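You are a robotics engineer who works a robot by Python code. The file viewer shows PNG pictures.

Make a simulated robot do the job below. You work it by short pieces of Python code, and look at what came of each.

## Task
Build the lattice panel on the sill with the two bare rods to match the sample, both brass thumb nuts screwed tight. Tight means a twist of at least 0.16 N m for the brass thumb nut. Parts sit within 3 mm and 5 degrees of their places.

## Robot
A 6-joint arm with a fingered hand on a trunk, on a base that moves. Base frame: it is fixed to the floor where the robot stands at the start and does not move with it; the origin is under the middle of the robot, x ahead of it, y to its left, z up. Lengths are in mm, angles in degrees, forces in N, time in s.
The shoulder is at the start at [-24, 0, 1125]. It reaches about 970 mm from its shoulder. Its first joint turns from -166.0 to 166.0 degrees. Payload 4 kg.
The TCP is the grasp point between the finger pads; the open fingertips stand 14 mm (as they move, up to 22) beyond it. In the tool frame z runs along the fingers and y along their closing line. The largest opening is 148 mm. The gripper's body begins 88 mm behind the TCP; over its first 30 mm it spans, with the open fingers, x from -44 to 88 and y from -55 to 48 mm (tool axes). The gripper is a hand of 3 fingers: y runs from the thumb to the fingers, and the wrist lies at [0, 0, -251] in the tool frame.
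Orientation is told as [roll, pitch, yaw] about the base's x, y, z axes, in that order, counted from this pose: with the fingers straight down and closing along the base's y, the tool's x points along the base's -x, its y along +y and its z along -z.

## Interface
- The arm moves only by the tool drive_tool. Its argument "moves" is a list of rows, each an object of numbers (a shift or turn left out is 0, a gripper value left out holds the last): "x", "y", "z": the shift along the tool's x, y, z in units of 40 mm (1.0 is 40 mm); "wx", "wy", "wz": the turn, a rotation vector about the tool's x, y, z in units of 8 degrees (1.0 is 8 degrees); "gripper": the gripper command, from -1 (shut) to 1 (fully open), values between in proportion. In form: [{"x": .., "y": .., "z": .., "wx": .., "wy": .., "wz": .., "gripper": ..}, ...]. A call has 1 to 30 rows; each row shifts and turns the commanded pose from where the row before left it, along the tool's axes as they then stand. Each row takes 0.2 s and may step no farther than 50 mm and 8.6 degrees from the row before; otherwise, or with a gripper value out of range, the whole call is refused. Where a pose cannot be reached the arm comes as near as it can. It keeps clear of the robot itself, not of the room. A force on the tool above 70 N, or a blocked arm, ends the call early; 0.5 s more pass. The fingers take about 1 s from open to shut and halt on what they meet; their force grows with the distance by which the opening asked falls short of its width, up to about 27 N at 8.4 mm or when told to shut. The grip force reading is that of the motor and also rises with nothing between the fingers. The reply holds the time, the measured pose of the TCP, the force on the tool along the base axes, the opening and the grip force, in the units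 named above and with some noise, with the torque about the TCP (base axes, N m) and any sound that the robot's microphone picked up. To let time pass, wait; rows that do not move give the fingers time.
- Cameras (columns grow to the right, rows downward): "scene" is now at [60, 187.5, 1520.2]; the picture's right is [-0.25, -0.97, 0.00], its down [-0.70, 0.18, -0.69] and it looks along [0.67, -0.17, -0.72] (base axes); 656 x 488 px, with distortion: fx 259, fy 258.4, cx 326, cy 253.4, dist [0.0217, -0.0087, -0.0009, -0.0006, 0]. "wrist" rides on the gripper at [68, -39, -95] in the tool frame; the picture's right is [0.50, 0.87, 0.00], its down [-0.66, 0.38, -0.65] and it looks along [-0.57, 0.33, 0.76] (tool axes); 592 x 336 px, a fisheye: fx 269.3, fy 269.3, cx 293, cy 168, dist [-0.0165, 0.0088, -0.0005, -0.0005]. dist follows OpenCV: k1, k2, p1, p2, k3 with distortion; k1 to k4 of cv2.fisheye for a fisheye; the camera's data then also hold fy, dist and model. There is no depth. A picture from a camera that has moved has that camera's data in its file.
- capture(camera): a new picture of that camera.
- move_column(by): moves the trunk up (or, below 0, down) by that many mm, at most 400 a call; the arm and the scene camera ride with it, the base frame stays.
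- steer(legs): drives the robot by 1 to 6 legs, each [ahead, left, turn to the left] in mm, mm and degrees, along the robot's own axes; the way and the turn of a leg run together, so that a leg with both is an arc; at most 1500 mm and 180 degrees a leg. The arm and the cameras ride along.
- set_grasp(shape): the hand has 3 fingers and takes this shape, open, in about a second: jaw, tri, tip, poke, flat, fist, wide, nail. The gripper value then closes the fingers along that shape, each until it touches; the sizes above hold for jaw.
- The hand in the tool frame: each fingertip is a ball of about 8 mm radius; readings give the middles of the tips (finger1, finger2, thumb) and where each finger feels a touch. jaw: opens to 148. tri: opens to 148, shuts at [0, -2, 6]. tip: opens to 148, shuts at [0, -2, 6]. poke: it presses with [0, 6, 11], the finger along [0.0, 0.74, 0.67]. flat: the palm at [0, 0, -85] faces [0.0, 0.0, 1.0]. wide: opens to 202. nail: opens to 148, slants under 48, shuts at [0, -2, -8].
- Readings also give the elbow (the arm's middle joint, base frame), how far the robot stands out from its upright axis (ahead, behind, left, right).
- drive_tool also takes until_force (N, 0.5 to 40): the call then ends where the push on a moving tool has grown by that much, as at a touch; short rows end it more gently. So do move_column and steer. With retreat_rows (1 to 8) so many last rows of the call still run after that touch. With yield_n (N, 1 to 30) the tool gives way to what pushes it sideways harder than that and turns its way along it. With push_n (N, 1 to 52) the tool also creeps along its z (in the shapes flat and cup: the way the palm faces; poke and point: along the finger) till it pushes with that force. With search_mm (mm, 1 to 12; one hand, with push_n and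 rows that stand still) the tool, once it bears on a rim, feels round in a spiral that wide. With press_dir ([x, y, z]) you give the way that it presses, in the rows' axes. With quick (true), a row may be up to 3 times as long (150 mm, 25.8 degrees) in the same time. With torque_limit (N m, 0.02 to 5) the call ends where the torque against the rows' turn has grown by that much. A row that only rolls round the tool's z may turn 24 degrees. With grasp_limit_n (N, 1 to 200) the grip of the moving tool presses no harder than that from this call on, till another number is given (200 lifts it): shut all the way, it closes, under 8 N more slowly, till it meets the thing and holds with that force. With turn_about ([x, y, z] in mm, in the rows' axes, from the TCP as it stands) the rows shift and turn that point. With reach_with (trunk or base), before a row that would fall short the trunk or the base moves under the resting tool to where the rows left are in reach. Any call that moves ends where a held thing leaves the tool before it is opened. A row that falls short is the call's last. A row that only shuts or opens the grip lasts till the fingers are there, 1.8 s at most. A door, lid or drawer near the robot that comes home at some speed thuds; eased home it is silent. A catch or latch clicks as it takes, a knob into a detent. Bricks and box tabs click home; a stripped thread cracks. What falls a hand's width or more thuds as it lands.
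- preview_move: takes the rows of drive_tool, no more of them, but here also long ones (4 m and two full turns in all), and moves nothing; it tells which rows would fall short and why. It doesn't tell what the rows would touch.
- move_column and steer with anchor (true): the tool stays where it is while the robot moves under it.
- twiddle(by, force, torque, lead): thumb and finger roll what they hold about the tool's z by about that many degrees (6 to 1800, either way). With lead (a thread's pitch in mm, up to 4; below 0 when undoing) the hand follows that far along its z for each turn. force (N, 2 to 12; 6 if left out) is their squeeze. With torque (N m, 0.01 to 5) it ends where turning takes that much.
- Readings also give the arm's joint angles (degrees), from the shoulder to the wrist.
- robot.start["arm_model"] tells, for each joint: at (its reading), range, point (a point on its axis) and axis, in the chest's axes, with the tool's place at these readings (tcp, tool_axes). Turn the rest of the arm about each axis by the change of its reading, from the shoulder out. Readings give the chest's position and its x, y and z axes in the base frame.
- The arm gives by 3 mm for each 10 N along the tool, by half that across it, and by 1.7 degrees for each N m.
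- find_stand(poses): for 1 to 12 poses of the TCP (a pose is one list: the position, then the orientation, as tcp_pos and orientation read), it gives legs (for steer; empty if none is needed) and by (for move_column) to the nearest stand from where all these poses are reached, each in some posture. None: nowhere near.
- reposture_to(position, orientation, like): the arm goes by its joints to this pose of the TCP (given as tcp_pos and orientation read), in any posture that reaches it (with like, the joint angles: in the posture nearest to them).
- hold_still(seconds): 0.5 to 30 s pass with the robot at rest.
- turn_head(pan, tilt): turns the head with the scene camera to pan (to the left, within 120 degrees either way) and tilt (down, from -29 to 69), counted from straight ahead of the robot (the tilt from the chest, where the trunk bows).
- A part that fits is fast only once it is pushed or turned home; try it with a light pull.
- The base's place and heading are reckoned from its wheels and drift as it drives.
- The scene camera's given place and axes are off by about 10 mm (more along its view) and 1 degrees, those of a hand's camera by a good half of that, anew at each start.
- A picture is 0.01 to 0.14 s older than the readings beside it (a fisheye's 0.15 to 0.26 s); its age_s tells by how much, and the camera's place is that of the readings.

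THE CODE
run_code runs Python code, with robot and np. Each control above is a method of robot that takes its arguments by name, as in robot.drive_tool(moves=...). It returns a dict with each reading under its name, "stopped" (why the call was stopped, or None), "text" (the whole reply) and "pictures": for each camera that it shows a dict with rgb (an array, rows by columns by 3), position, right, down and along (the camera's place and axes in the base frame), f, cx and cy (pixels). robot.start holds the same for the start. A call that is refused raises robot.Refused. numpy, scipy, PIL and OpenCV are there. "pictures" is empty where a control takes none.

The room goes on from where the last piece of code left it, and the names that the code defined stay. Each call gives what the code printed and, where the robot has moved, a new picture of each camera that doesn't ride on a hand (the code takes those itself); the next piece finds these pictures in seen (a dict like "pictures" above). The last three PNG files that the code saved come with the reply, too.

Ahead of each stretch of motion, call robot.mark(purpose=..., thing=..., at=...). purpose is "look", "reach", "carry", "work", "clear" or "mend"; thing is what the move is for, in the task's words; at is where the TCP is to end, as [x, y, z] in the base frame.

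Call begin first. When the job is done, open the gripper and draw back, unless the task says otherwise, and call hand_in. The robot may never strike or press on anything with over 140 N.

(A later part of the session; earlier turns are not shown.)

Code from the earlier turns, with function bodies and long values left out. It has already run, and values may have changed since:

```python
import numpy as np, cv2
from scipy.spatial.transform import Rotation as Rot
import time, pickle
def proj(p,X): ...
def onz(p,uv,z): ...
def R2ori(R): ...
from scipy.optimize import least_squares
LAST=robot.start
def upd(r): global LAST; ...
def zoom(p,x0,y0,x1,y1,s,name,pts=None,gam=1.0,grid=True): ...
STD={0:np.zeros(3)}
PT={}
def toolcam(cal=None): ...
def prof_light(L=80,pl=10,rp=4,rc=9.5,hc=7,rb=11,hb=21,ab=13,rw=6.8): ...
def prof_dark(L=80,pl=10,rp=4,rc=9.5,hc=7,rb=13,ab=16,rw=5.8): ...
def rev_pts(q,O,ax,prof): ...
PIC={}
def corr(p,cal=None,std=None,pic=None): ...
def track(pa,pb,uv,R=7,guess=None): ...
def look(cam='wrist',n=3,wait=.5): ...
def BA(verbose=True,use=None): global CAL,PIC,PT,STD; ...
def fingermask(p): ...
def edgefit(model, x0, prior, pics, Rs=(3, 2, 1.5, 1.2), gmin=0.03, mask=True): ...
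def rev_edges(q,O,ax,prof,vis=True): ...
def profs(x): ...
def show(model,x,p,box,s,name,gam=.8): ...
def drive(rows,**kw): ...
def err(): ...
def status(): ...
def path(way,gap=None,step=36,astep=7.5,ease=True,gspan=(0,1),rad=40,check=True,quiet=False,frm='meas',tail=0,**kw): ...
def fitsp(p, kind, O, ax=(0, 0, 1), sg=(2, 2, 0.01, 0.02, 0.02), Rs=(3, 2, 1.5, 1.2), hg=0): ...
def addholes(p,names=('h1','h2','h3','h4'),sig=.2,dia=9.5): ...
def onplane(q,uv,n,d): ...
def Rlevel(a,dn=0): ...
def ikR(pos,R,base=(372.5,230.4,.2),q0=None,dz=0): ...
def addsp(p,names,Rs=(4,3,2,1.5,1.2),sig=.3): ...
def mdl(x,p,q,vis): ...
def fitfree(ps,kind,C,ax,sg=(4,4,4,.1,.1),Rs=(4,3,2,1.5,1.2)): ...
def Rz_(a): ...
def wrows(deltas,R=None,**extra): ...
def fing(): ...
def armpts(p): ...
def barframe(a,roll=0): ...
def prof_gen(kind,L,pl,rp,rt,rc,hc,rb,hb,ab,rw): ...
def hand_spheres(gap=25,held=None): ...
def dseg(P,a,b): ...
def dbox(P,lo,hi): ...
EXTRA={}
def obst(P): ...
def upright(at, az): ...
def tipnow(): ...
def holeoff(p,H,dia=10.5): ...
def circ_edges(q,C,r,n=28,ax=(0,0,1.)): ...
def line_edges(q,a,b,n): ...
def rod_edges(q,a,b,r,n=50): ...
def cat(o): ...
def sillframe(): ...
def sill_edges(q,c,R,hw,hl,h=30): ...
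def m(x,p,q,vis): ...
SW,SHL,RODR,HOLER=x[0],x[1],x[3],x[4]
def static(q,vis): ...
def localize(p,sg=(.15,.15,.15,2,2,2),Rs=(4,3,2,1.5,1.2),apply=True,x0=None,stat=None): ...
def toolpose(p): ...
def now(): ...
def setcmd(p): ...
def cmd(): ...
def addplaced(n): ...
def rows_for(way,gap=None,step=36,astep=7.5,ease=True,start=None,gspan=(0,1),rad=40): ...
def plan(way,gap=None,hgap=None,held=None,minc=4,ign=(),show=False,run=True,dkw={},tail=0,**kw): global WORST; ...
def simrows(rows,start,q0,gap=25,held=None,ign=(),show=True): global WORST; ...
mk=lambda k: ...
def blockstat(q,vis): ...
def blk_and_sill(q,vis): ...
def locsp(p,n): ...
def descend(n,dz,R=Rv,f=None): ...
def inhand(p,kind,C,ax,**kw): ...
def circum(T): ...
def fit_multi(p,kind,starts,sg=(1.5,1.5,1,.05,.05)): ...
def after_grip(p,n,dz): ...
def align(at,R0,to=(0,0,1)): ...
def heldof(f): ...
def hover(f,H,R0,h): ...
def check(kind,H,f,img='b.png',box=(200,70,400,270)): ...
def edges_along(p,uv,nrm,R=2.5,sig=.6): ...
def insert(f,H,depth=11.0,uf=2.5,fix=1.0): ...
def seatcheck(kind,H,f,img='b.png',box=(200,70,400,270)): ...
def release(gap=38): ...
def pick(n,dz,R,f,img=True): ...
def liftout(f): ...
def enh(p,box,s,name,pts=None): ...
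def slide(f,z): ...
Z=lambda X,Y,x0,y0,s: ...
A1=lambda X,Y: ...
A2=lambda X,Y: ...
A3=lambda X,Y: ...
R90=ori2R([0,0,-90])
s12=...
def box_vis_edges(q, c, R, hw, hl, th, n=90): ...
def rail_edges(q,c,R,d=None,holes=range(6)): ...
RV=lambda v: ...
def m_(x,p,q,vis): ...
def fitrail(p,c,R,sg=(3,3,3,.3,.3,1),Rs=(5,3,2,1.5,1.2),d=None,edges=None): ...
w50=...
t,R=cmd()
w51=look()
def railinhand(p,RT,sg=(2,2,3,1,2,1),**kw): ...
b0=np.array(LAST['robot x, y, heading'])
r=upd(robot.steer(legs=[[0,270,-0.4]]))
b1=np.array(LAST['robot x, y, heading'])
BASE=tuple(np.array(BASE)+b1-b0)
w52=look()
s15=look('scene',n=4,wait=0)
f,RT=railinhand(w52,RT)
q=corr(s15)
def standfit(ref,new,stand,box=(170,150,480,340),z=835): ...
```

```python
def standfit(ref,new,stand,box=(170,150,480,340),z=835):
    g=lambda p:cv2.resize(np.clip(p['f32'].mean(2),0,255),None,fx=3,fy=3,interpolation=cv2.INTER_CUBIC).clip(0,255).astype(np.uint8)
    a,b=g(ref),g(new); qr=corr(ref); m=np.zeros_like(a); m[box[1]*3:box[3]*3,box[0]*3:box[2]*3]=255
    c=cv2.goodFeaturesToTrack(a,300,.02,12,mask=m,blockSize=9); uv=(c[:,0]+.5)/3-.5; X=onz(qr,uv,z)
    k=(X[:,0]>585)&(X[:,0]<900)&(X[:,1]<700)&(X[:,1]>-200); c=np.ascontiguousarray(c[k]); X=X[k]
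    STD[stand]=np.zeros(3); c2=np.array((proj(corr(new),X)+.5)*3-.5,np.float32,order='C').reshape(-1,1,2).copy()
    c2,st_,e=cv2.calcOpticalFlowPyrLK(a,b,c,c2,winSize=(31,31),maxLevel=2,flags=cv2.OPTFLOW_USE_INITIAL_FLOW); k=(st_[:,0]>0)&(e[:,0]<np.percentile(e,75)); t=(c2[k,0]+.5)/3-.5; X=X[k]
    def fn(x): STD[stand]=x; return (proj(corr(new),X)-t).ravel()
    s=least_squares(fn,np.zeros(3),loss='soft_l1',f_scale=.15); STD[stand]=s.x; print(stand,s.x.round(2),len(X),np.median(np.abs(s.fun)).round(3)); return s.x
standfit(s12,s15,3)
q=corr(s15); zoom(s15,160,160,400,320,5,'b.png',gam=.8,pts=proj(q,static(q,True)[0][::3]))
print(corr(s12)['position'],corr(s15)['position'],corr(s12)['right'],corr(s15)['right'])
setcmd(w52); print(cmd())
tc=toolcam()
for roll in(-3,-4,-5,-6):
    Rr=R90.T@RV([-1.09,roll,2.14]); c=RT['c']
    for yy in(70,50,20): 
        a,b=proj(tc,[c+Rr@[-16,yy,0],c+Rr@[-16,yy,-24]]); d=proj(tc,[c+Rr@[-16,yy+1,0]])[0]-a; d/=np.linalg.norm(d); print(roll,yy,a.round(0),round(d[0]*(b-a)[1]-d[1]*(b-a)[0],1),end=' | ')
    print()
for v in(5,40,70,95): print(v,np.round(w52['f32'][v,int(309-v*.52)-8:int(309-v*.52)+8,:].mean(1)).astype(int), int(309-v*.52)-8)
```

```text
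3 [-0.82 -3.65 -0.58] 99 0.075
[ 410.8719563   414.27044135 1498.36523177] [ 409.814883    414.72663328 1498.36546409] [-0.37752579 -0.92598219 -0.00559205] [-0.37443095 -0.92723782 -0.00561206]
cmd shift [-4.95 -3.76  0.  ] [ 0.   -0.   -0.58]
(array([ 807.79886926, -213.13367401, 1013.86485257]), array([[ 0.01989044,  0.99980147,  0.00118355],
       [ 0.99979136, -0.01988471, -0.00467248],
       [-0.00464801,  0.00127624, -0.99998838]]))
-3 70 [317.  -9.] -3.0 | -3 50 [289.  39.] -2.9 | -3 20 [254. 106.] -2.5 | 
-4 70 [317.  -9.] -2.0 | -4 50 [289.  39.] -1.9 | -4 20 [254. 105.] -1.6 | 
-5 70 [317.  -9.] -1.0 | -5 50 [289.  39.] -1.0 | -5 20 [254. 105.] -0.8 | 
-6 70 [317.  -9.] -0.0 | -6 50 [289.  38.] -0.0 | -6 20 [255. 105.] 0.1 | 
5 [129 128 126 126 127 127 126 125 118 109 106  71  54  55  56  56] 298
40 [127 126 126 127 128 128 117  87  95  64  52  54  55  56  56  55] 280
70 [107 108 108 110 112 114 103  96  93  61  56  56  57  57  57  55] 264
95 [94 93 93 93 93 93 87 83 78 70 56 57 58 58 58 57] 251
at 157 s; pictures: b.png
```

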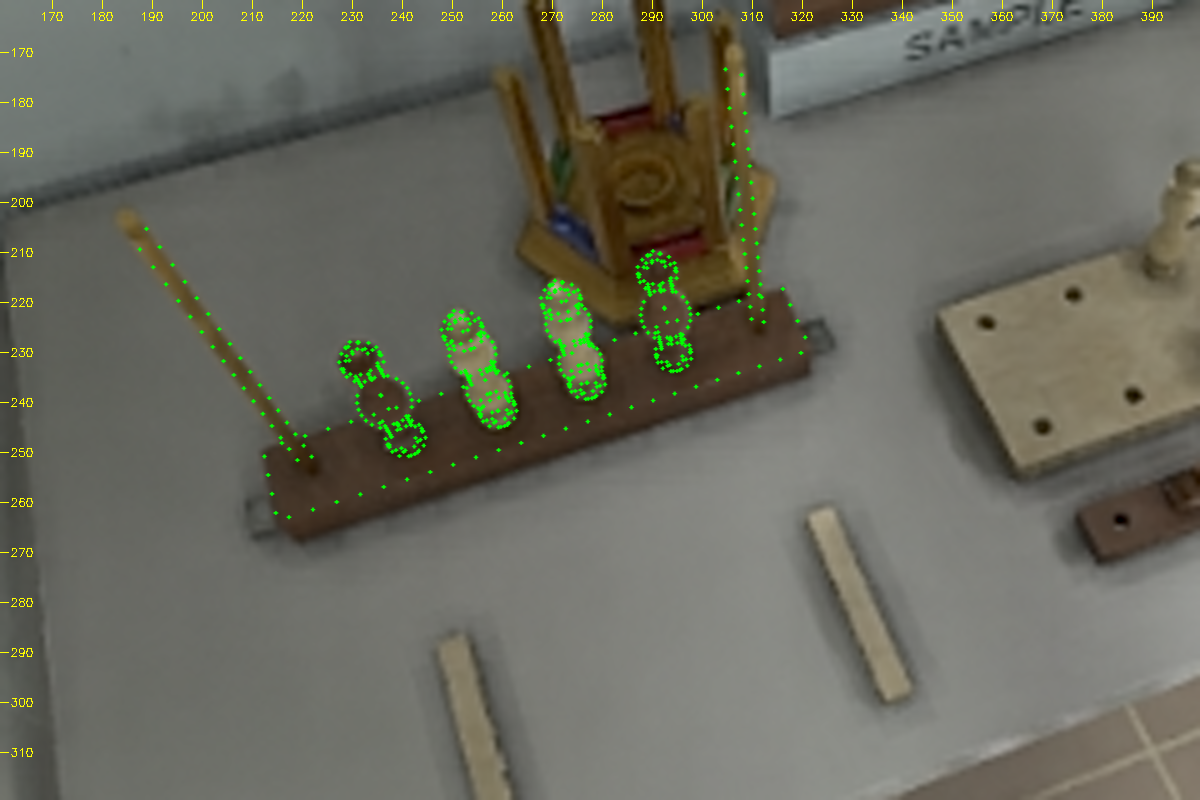

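```python
BASE=(371.5,230.2,.4)
RT['R']=R90.T@RV([-1.09,-4.3,2.14])
CM=(PT['rodLtop']+PT['rodRtop'])/2; dd=PT['rodLtop']-PT['rodRtop']; YAW=-np.degrees(np.arctan2(dd[0],dd[1])); print(CM,YAW,np.linalg.norm(dd),RODR)
RS=RV([0,0,YAW])
def railpose(RT,ctop,Rr=None):
    Rr=RS if Rr is None else Rr; R=Rr@RT['R'].T; return np.array(ctop,float)-R@RT['c'],R
def railheld(RT,th=24): return [(RT['c']+RT['R']@[sx*5,yy,-th/2],12.5) for yy in np.arange(-144,145,12) for sx in(-1,1)]
Ph,Rh=railpose(RT,CM+[20,0,14+24]); print(Ph,R2ori(Rh))
r=plan([((835,20,1108),None),(Ph+[0,-200,4],Rh),(Ph,Rh)],hgap=36,held=railheld(RT),step=36,run=False,show=True,rad=120)
```

```text
[ 856.01620091  422.85710358 1072.54639983] -0.8018666615607302 269.90448778748214 3.600997697482217
[ 889.16145929  421.27838183 1104.68576174] [ -4.31980941   1.00845701 -92.98097147]
1 [ 809. -200. 1019.] [ 45.  40.  66.   6.  69. -45.] 0.0 (63.8, 'b4', 'held')
2 [ 813. -167. 1032.] [ 42.  36.  71.   5.  68. -43.] 0.0 (71.8, 'b4', 'held')
3 [ 817. -134. 1046.] [ 40.  32.  75.   5.  67. -40.] 0.0 (82.8, 'card', 'finger')
4 [ 821. -101. 1059.] [ 37.  29.  79.   5.  67. -37.] 0.0 (81.0, 'card', 'palm')
5 [ 825.  -68. 1072.] [ 34.  25.  81.   4.  67. -34.] 0.0 (80.9, 'card', 'finger')
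6 [ 829.  -35. 1084.] [ 31.  23.  83.   4.  67. -31.] 0.0 (81.1, 'card', 'finger')
7 [ 835.   -1. 1093.] [ 27.  21.  85.   3.  68. -27.] 0.0 (98.5, 'card', 'held')
8 [ 841.   34. 1101.] [ 23.  19.  86.   3.  69. -23.] 0.0 (93.6, 'card', 'held')
9 [ 849.   68. 1106.] [ 19.  18.  86.   2.  70. -18.] 0.0 (63.9, 'rodR', 'held')
10 [ 857.  103. 1108.] [ 15.  18.  85.   2.  71. -14.] 0.0 (32.7, 'rodR', 'held')
11 [ 867.  137. 1108.] [11. 19. 84.  2. 72. -9.] 0.0 (12.9, 'rodR', 'held')
12 [ 875.  172. 1108.] [ 7. 20. 82.  1. 73. -5.] 0.0 (13.6, 'rodR', 'held')
13 [ 881.  207. 1108.] [ 3. 21. 81.  1. 74. -1.] 0.0 (15.3, 'rodR', 'held')
14 [ 886.  243. 1108.] [-0. 22. 79.  1. 75.  3.] 0.0 (16.9, 'rodR', 'held')
15 [ 888.  278. 1107.] [-4. 23. 78.  1. 76.  7.] 0.0 (17.6, 'rodR', 'held')
16 [ 889.  314. 1107.] [-8. 23. 77.  1. 76. 11.] 0.0 (17.2, 'rodR', 'held')
17 [ 889.  350. 1106.] [-12.  25.  75.   1.  77.  15.] 0.0 (16.3, 'rodR', 'held')
18 [ 889.  386. 1105.] [-16.  26.  73.   0.  77.  19.] 0.0 (15.4, 'rodR', 'held')
19 [ 889.  412. 1105.] [-18.  27.  71.   0.  78.  21.] 0.0 (14.5, 'rodL', 'held')
20 [ 889.  421. 1105.] [-19.  28.  70.   0.  78.  22.] 0.0 (14.4, 'rodL', 'held')
[(12.4, 'rodR', 'held', 12), (14.4, 'rodL', 'held', 20), (63.8, 'b4', 'held', 1), (69.5, 'panes', 'held', 1)] end q [-19.  28.  70.   0.  78.  22.]
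NOT RUN 20 12.4 every row is in reach
fingertips at the last pose, as now bent (base frame): [[897.0, 436.0, 1101.0], [896.0, 418.0, 1100.0], [855.0, 427.0, 1100.0]]
at 157 s; pictures: scene
```

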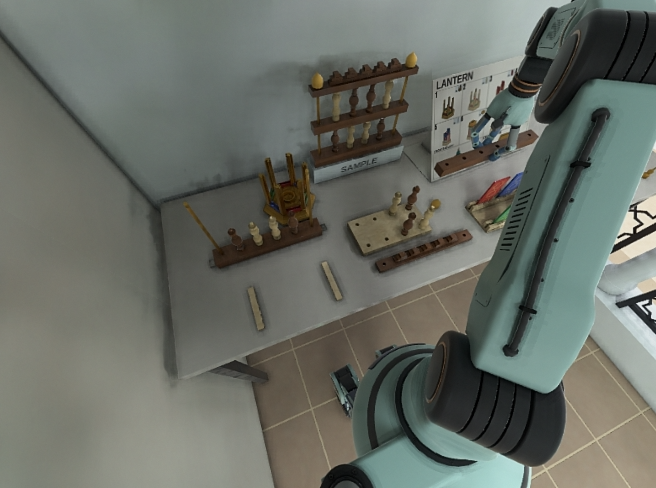

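```python
r=plan([((835,10,1115),None),(Ph+[0,-200,12],Rh),(Ph,Rh)],hgap=36,held=railheld(RT),step=36,rad=120)
w53=look(wait=.7); fing(); s16=look('scene',n=6,wait=0); setcmd(w53)
f,RT2=railinhand(w53,RT)
q=corr(w53); P_,N_,ok=static(q,True)
zoom(w53,0,0,592,336,2,'a.png',gam=.7)
zoom(w53,180,0,400,300,4,'b.png',gam=.7,pts=proj(q,P_[ok][::3]))
q=corr(s16); zoom(s16,150,120,350,280,6,'c.png',gam=.8,pts=proj(q,np.vstack([rail_edges(q,f['c'],f['R'])[0][::4],[PT['rodLtop'],PT['rodRtop']]])))
```

```text
[(14.4, 'rodL', 'held', 20), (14.5, 'rodR', 'held', 20), (64.3, 'b4', 'held', 1), (69.8, 'panes', 'held', 1)] end q [-19.  28.  70.   0.  78.  22.]
ran 20 rows; stop None [-19.1, 28.1, 0.0, 70.0, -0.3, 78.2, 22.3]
   tips [[10.3, 7.5, 2.2], [-6.7, 7.9, 2.5], [-0.2, -33.4, 6.5]] touch [[10.7, 1.9, 5.1], [-6.5, 3.1, 5.0], [0.3, -29.3, 6.1]] gap 36.2 force 12.2 F [-0.2, 0.3, -1.8]
cmd shift [ 0.88  1.15 -0.54] [-0.16 -0.19  0.09]
rail [ 877.19  423.91 1109.5 ] [-0.68  0.88 -0.97] sd [0.06 0.2  0.3  0.13 0.95 0.05] (243, 0.12)
  in tool [  0.91 -13.26  -4.41] [-1.63 -3.24  1.86]
at 163 s; pictures: scene, a.png, b.png, c.png
```

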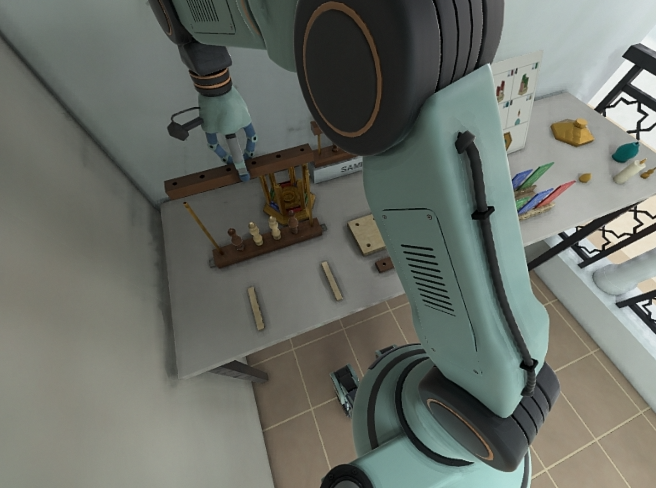

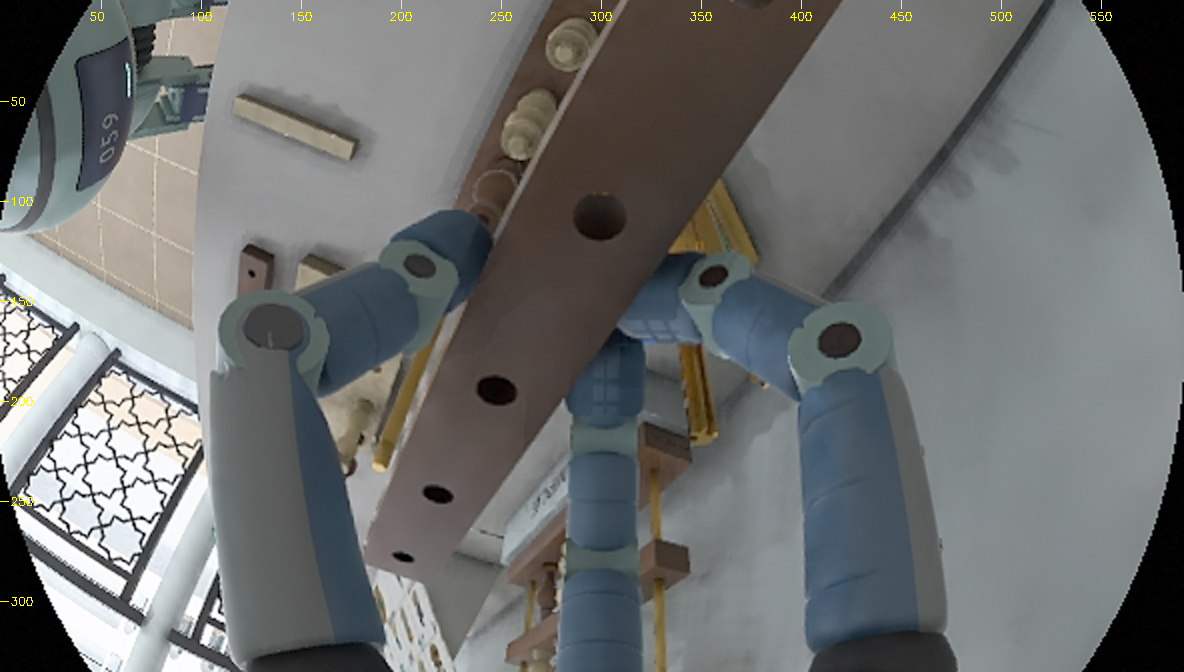

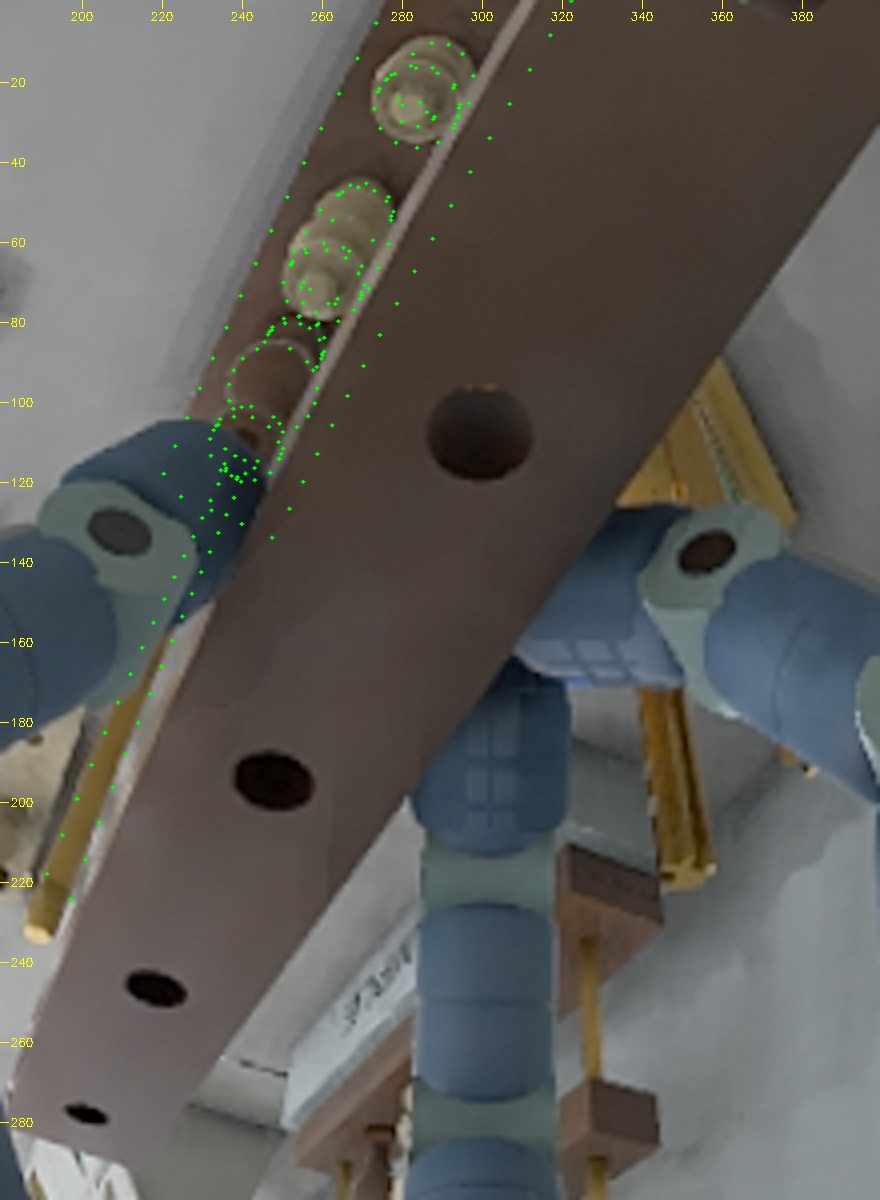

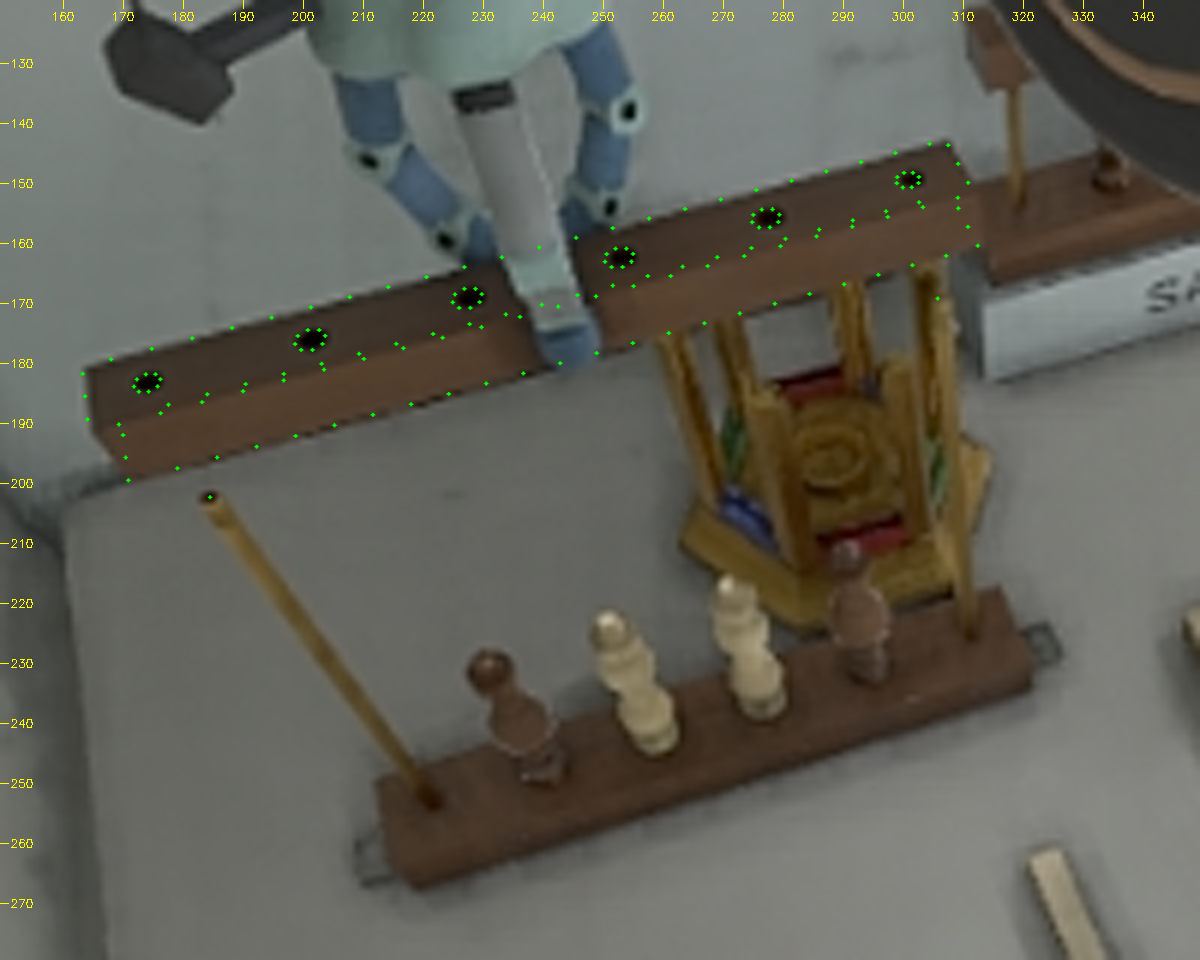

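```python
def boxhit(q,P,c,R,hw,hl,z0,z1,m=1.5):
    # does the sight line from the camera to P cross the (padded) box?
    o=R.T@(q['position']-c); D=(P-q['position'])@R; lo=np.array([-hw-m,-hl-m,z0-m]); hi=np.array([hw+m,hl+m,z1+m]); D=np.where(np.abs(D)<1e-9,1e-9,D)
    t0=(lo-o)/D; t1=(hi-o)/D; tn=np.minimum(t0,t1).max(1); tf=np.maximum(t0,t1).min(1); return (tn<tf)&(tn<.999)&(tf>0)
RODPROF=None
def rodtips(q): return [circ_edges(q,PT[n+'top'],2.6,14) for n in('rodL','rodR')]
def static_occ(f,th=24,top=0,base=None):
    def s(q,vis):
        P,N,ok=(base or static)(q,vis)
        if vis: ok=ok&~boxhit(q,P,f['c'],f['R'],16,155,-th,top,1.2)
        return P,N,ok
    return s
def jointrail(pw,ps,RT,edges=None,d=None,th=24,top=0,stat=None,loc=True):
    PIC.pop(pw['id'],None); f,T=railinhand(pw,RT,edges=edges,d=d)
    if loc:
        localize(pw,sg=(.15,.15,.15,1.5,1.5,1),stat=static_occ(f,th,top,stat),Rs=(2.5,2,1.5,1.2))
        localize(ps,sg=(.1,.1,.1,.7,.7,.7),stat=static_occ(f,th,top,stat),Rs=(2,1.5,1.2))
    t,R=toolpose(pw); f=fitrail([pw,ps],t+R@T['c'],R@T['R'],sg=(1,1,1,1,2,1),Rs=(2,1.5,1.2),edges=edges,d=d); T=dict(c=R.T@(f['c']-t),R=R.T@f['R'])
    print('  in tool',T['c'].round(2),np.degrees(Rot.from_matrix(R90@T['R']).as_rotvec()).round(2))
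    for s,n in((1,'rodL'),(-1,'rodR')): print('  ',n,'bottom of hole - rod top',(f['c']+f['R']@[0,s*135,-th]-PT[n+'top']).round(2),' top',(f['c']+f['R']@[0,s*135,0]-PT[n+'top']).round(2))
    return f,T
f,RT=jointrail(w53,s16,RT2); setcmd(w53)
q=corr(w53); P_,N_,ok=static_occ(f)(q,True)
zoom(w53,160,150,260,290,8,'b.png',gam=.7,pts=proj(q,np.vstack([P_[ok]]+[a[0] for a in rodtips(q)])))
q=corr(s16); P2,_,ok2=rail_edges(q,f['c'],f['R']); P_,N_,ok=static_occ(f)(q,True); zoom(s16,155,135,325,270,8,'c.png',gam=.7,pts=proj(q,np.vstack([P2[ok2][::3],P_[ok][::4],[PT['rodLtop'],PT['rodRtop']]])))
# the scene camera alone, with the height held
fs=fitrail(s16,f['c'],f['R'],sg=(3,3,.05,.02,.1,1),Rs=(2,1.5,1.2))
```

```text
rail [ 877.19  423.91 1109.51] [-0.68  0.92 -0.97] sd [0.06 0.2  0.3  0.13 0.94 0.05] (243, 0.11)
  in tool [  0.91 -13.26  -4.41] [-1.63 -3.2   1.86]
loc 68 [-0.18 -0.06 -0.24  1.21 -0.33  0.02] [0.16 0.1  0.13 0.63 0.85 0.58] (248, 0.24)
loc 69 [-0.06  0.01  0.03  1.25  0.18 -1.21] [0.06 0.07 0.07 0.85 0.59 0.94] (1254, 0.23)
rail [ 878.35  422.48 1108.62] [-1.19  0.3  -1.28] sd [0.06 0.12 0.13 0.07 0.6  0.06] (690, 0.26)
  in tool [  0.19 -13.01  -3.29] [-1.94 -3.77  1.77]
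   rodL bottom of hole - rod top [23.32 -0.88  9.28]  top [23.45 -0.38 33.27]
   rodR bottom of hole - rod top [21.08 -0.87 14.88]  top [21.21 -0.38 38.88]
cmd shift [ 1.02 -0.78  0.28] [-0.18 -0.06 -0.24]
rail [ 877.39  422.92 1108.65] [-1.19  0.57 -1.44] sd [0.24 0.25 0.12 0.04 0.59 0.13] (468, 0.18)
at 163 s; pictures: b.png, c.png
```

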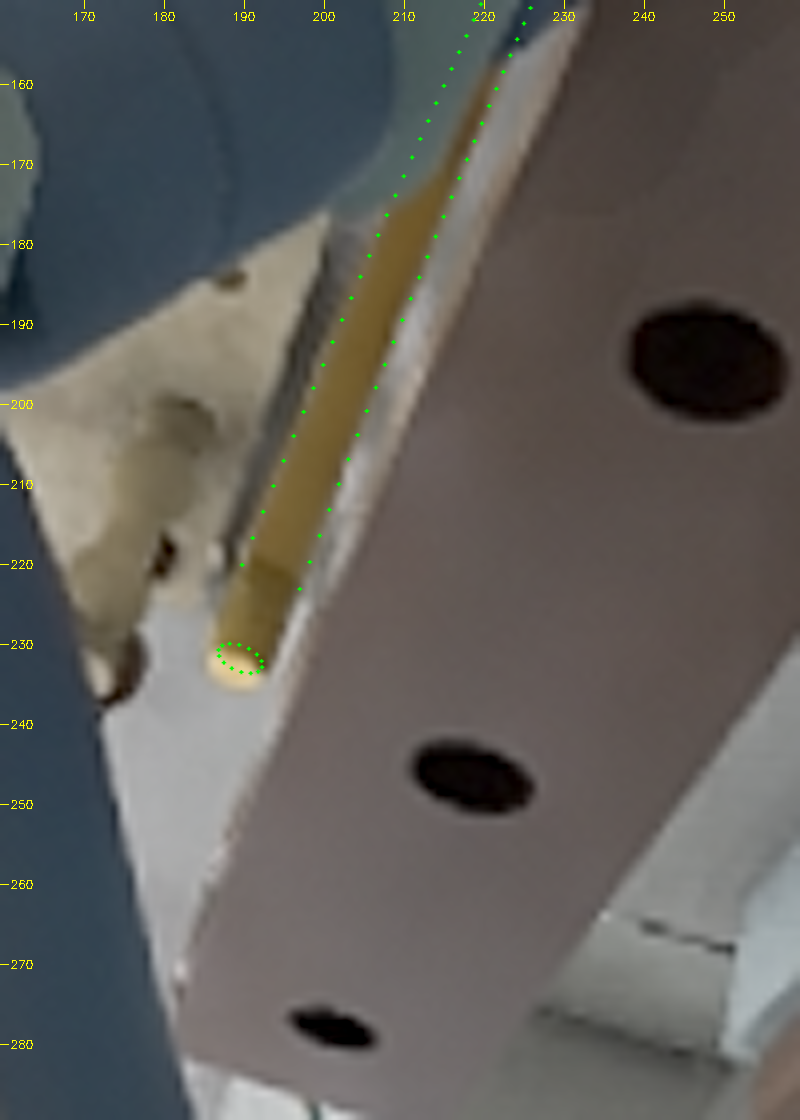

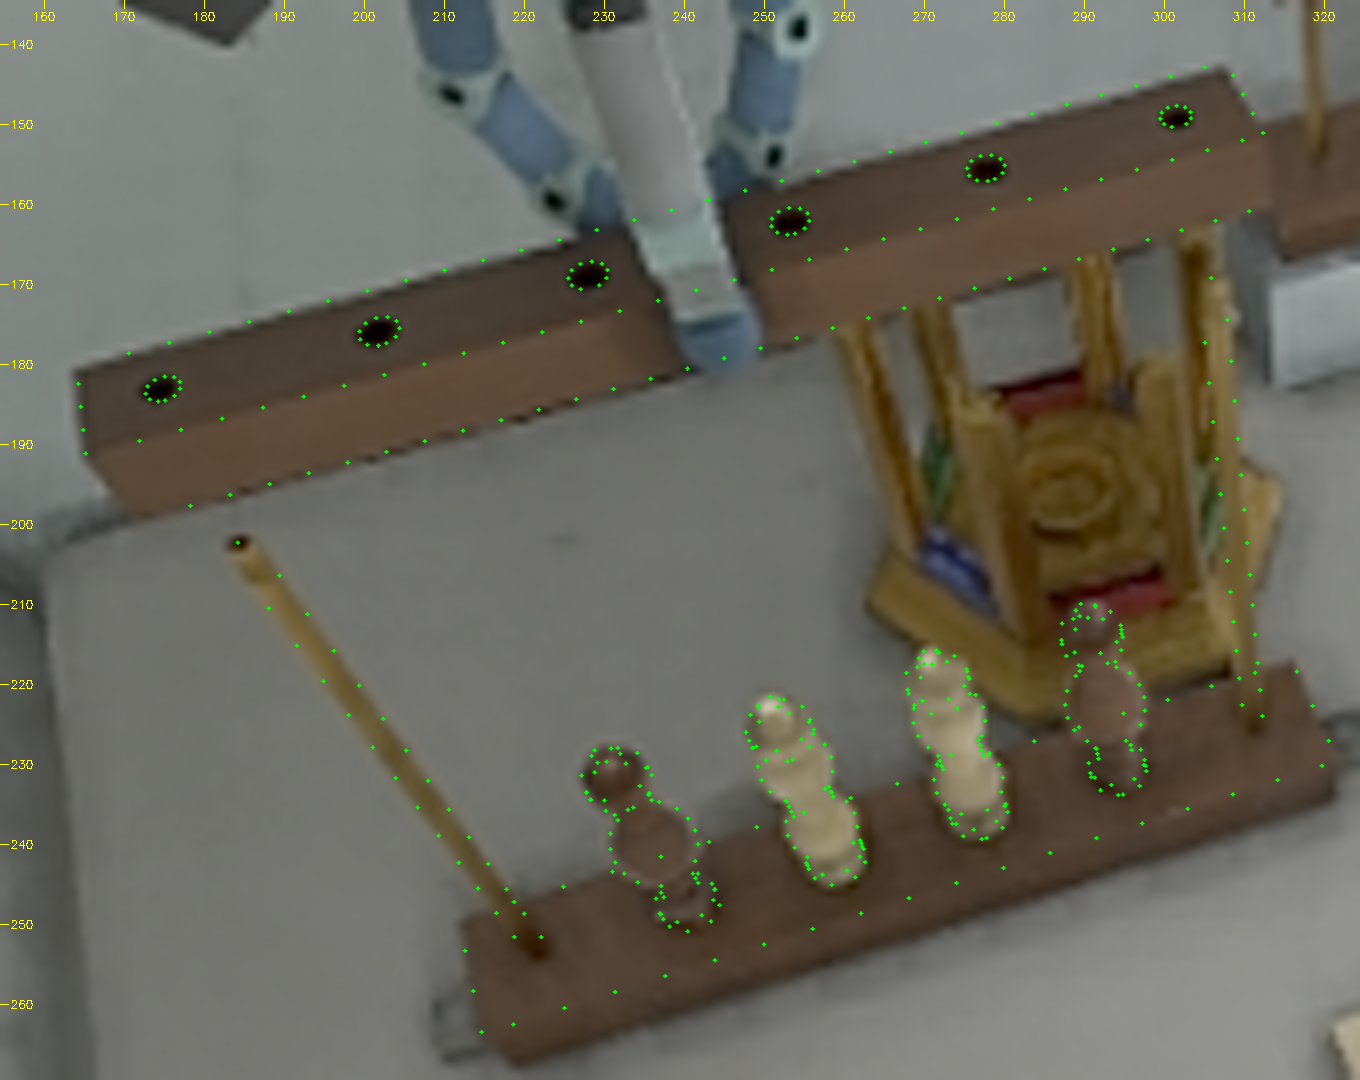

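```python
TIPZ=[0.]
def rodtip_edges(q,n,dz=0):
    T=PT[n+'top']+[0,0,dz]; a=rod_edges(q,T-[0,0,9],T-[0,0,2],3.4,6); P,N,ok=circ_edges(q,T,2.7,16)
    # keep only the far half of the tip's rim (its outline)
    v=T-q['position']; ok=((P-T)[:,:2]@v[:2])>0.3*2.7*np.linalg.norm(v[:2]); return cat([a,(P,N,ok)])
def joint(pics,c,R,edges=None,d=None,th=24,top=0,stat=None,Rs=(2.5,2,1.5,1.2),tips=True,sgr=(2,2,2,1,2,1),mine=None):
    edges=edges or rail_edges; stat=stat or static
    for p in pics: PIC.pop(p['id'],None)
    idx={p['id']:i for i,p in enumerate(pics)}
    def m(x,p,q,vis):
        y=x[7+6*idx[p['id']]:][:6]; cc=q['position']; q2=dict(q,position=cc+y[3:]); cr=c+x[:3]; Rr=RV(x[3:6])@R
        P,N,ok=cat([stat(q2,vis)]+([rodtip_edges(q2,n,x[6]) for n in('rodL','rodR') for _ in range(2)] if tips else []))
        if vis: ok=ok&~boxhit(q2,P,cr,Rr,16,155,-th,top,1.2)
        P,N,ok=cat([(P,N,ok),edges(q2,cr,Rr,d)]); Rx=RV(y[:3]); return (P-cc-y[3:])@Rx+cc,N@Rx,ok
    sg=np.r_[sgr,1,np.concatenate([(.15,.15,.15,1.5,1.5,1) if p['cam']=='wrist' else (.1,.1,.1,1,1,1) for p in pics])]
    x,sd,inf,T=edgefit(m,np.zeros(len(sg)),lambda x:x/sg*np.r_[np.ones(7),np.full(len(sg)-7,3)],pics,Rs=Rs)
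    for p in pics: PIC[p['id']]=x[7+6*idx[p['id']]:][:6]; print('  cam',p['cam'],PIC[p['id']].round(2))
    f=dict(c=c+x[:3],R=RV(x[3:6])@R); t,Rt=toolpose(pics[0]); T=dict(c=Rt.T@(f['c']-t),R=Rt.T@f['R'])
    print('  rail',f['c'].round(2),np.degrees(Rot.from_matrix(f['R']@RS.T).as_rotvec()).round(2),'tipdz',x[6].round(2),'sd',sd[:7].round(2),inf)
    print('  in tool',T['c'].round(2),np.degrees(Rot.from_matrix(R90@T['R']).as_rotvec()).round(2))
    for s,n in((1,'rodL'),(-1,'rodR')): print('  ',n,'bottom of hole - rod top',(f['c']+f['R']@[0,s*135,-th]-PT[n+'top']).round(2),' top',(f['c']+f['R']@[0,s*135,0]-PT[n+'top']).round(2))
    return f,T
t0=time.time(); f,RT=joint([w53,s16],f['c'],f['R']); print(time.time()-t0)
f1,RT1=joint([w53],f['c'],f['R'])
f,RT=joint([w53,s16],f['c'],f['R'])
q=corr(w53); P_,N_,ok=static_occ(f)(q,True); P2,_,ok2=rail_edges(q,f['c'],f['R'])
zoom(w53,160,150,260,290,8,'b.png',gam=.7,pts=proj(q,np.vstack([P_[ok],P2[ok2]]+[a[0] for a in rodtips(q)])))
q=corr(s16); P2,_,ok2=rail_edges(q,f['c'],f['R']); P_,N_,ok=static_occ(f)(q,True); zoom(s16,155,135,325,270,8,'c.png',gam=.7,pts=proj(q,np.vstack([P2[ok2][::3],P_[ok][::4],[PT['rodLtop'],PT['rodRtop']]])))
```

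```text
cam wrist [-0.23 -0.09 -0.11  0.76 -0.37 -1.47]
  cam scene [-0.17  0.14 -0.    3.37  1.64 -0.89]
  rail [ 877.98  423.14 1108.4 ] [-0.89  1.51 -0.28] tipdz 0.44 sd [0.31 0.32 0.53 0.13 0.54 0.11 0.55] (2366, 0.2)
  in tool [  0.95 -13.25  -4.47] [-1.64 -2.53  1.85]
   rodL bottom of hole - rod top [21.96 -0.06  9.72]  top [22.59  0.31 33.7 ]
   rodR bottom of hole - rod top [20.7  -0.11 14.02]  top [21.33  0.27 38.01]
9.430562734603882
  cam wrist [-0.21 -0.02 -0.27  1.48 -0.22 -0.04]
  rail [ 878.39  423.25 1109.73] [-0.88  0.92 -0.43] tipdz 1.9 sd [0.3  0.59 0.63 0.19 0.94 0.12 0.58] (587, 0.18)
  in tool [  0.91 -13.26  -4.41] [-1.63 -3.18  1.85]
   rodL bottom of hole - rod top [23.    0.04 11.08]  top [23.38  0.4  35.07]
   rodR bottom of hole - rod top [20.98  0.01 15.3 ]  top [21.37  0.38 39.29]
  cam wrist [-0.24 -0.09 -0.12  0.79 -0.32 -1.48]
  cam scene [-0.17  0.15 -0.    3.43  1.66 -0.83]
  rail [ 878.    423.17 1108.41] [-0.9   1.53 -0.29] tipdz 0.48 sd [0.31 0.32 0.52 0.13 0.54 0.11 0.55] (2367, 0.2)
  in tool [  0.95 -13.25  -4.47] [-1.64 -2.51  1.85]
   rodL bottom of hole - rod top [22.   -0.05  9.7 ]  top [22.64  0.33 33.68]
   rodR bottom of hole - rod top [20.69 -0.09 14.05]  top [21.33  0.29 38.04]
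at 163 s; pictures: b.png, c.png
```

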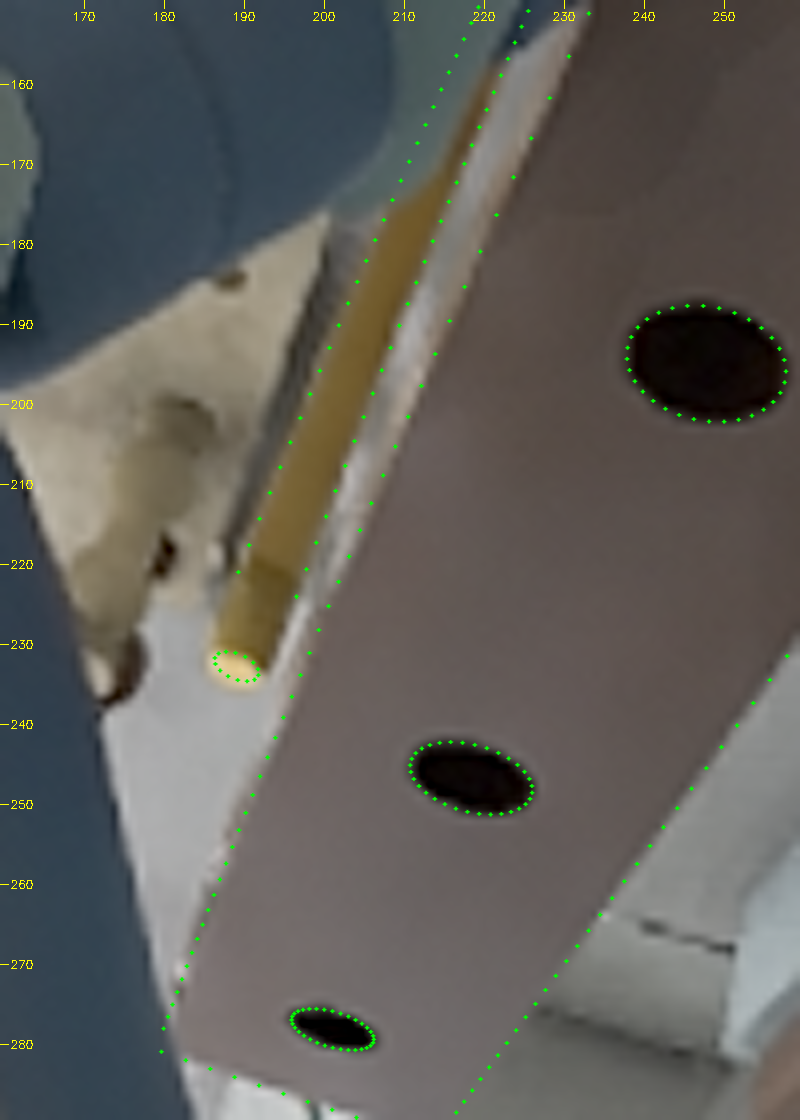

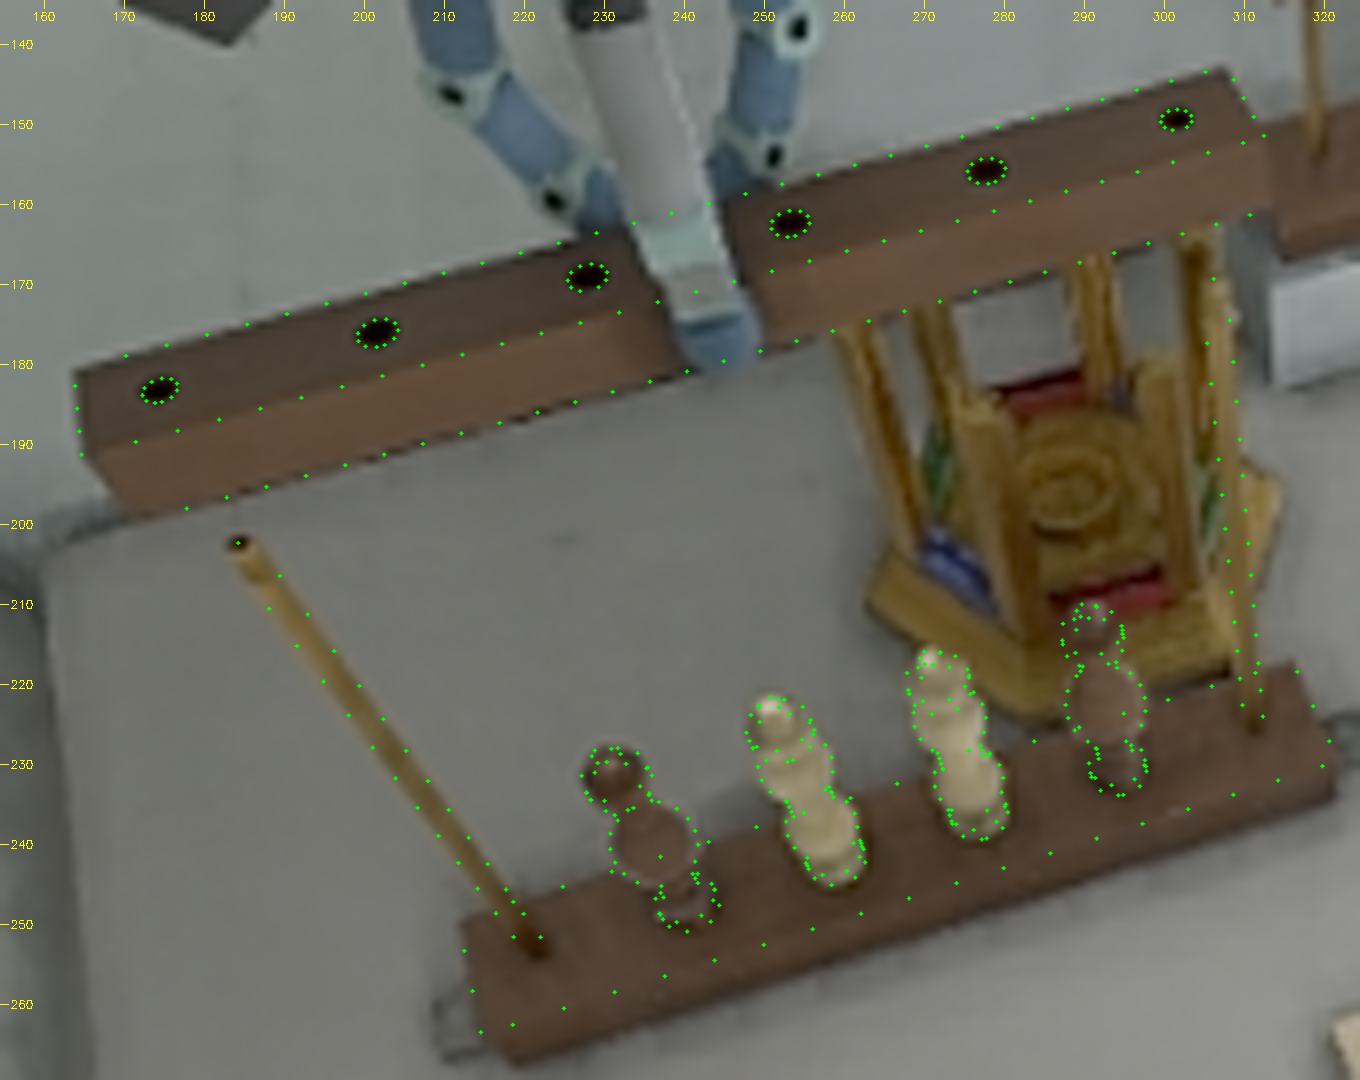

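```python
setcmd(w53)
RT['R']=R90.T@RV([-1.7,-3.0,1.8]); 
t,R=cmd(); print((t+R@RT['c']).round(2),[(t+R@(RT['c']+RT['R']@[0,s*135,-24])-PT[n+'top']).round(2) for s,n in((1,'rodL'),(-1,'rodR'))])
P1,R1=railpose(RT,CM+[0,0,5+24])
r=plan([(P1,R1)],hgap=36,held=railheld(RT),step=8,astep=1,minc=2)
w54=look(wait=.6); fing(); s17=look('scene',n=6,wait=0)
f0,RT2=railinhand(w54,RT)
f,RT2=joint([w54,s17],f0['c'],f0['R'])
def showboth(pw,ps,f,edges=None,th=24,top=0,box=(155,135,335,280)):
    edges=edges or rail_edges
    q=corr(pw); P_,N_,ok=static_occ(f,th,top)(q,True); P2,_,ok2=edges(q,f['c'],f['R']); zoom(pw,130,0,430,310,3,'b.png',gam=.7,pts=proj(q,np.vstack([P_[ok][::2],P2[ok2][::2]])))
    zoom(ps,*box,7,'c.png',gam=.65)
showboth(w54,s17,f)
```

```text
cmd shift [-0.22 -0.05 -1.4 ] [-0.06 -0.03  0.12]
[ 878.    423.17 1108.41] [array([22.33, -0.09,  9.52]), array([20.77, -0.12, 14.22])]
[(2.2, 'rodL', 'held', 4), (2.3, 'rodR', 'held', 5), (105.0, 'lantern', 'held', 5), (129.8, 's_h1', 'held', 5)] end q [-20.  24.  78.   0.  73.  23.]
ran 5 rows; stop None [-19.4, 24.0, 0.0, 78.2, 0.7, 73.1, 22.3]
   tips [[10.3, 7.5, 2.2], [-6.7, 7.9, 2.5], [-0.2, -33.4, 6.5]] touch [[10.8, 3.1, 4.4], [-8.3, 3.3, 4.9], [0.0, -29.6, 5.6]] gap 36.2 force 12.0 F [-0.3, -0.1, -1.0]
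rail [ 855.62  422.82 1101.78] [ 0.53  0.43 -1.07] sd [0.06 0.17 0.27 0.12 0.89 0.05] (253, 0.13)
  in tool [  0.9  -13.26  -4.43] [-1.6  -3.07  1.8 ]
  cam wrist [-0.03 -0.03  0.11 -0.08 -0.48 -0.89]
  cam scene [-0.08  0.03  0.01  2.01  0.5  -1.58]
  rail [ 855.72  422.3  1100.88] [ 0.48  0.55 -0.16] tipdz -0.0 sd [0.42 0.35 0.61 0.13 0.57 0.16 2.  ] (2001, 0.17)
  in tool [  0.88 -13.25  -4.39] [-1.62 -2.92  1.8 ]
   rodL bottom of hole - rod top [-0.14 -0.32  5.46]  top [ 0.09 -0.52 29.46]
   rodR bottom of hole - rod top [-0.91 -0.39  3.21]  top [-0.68 -0.59 27.21]
at 164 s; pictures: scene, b.png, c.png
```

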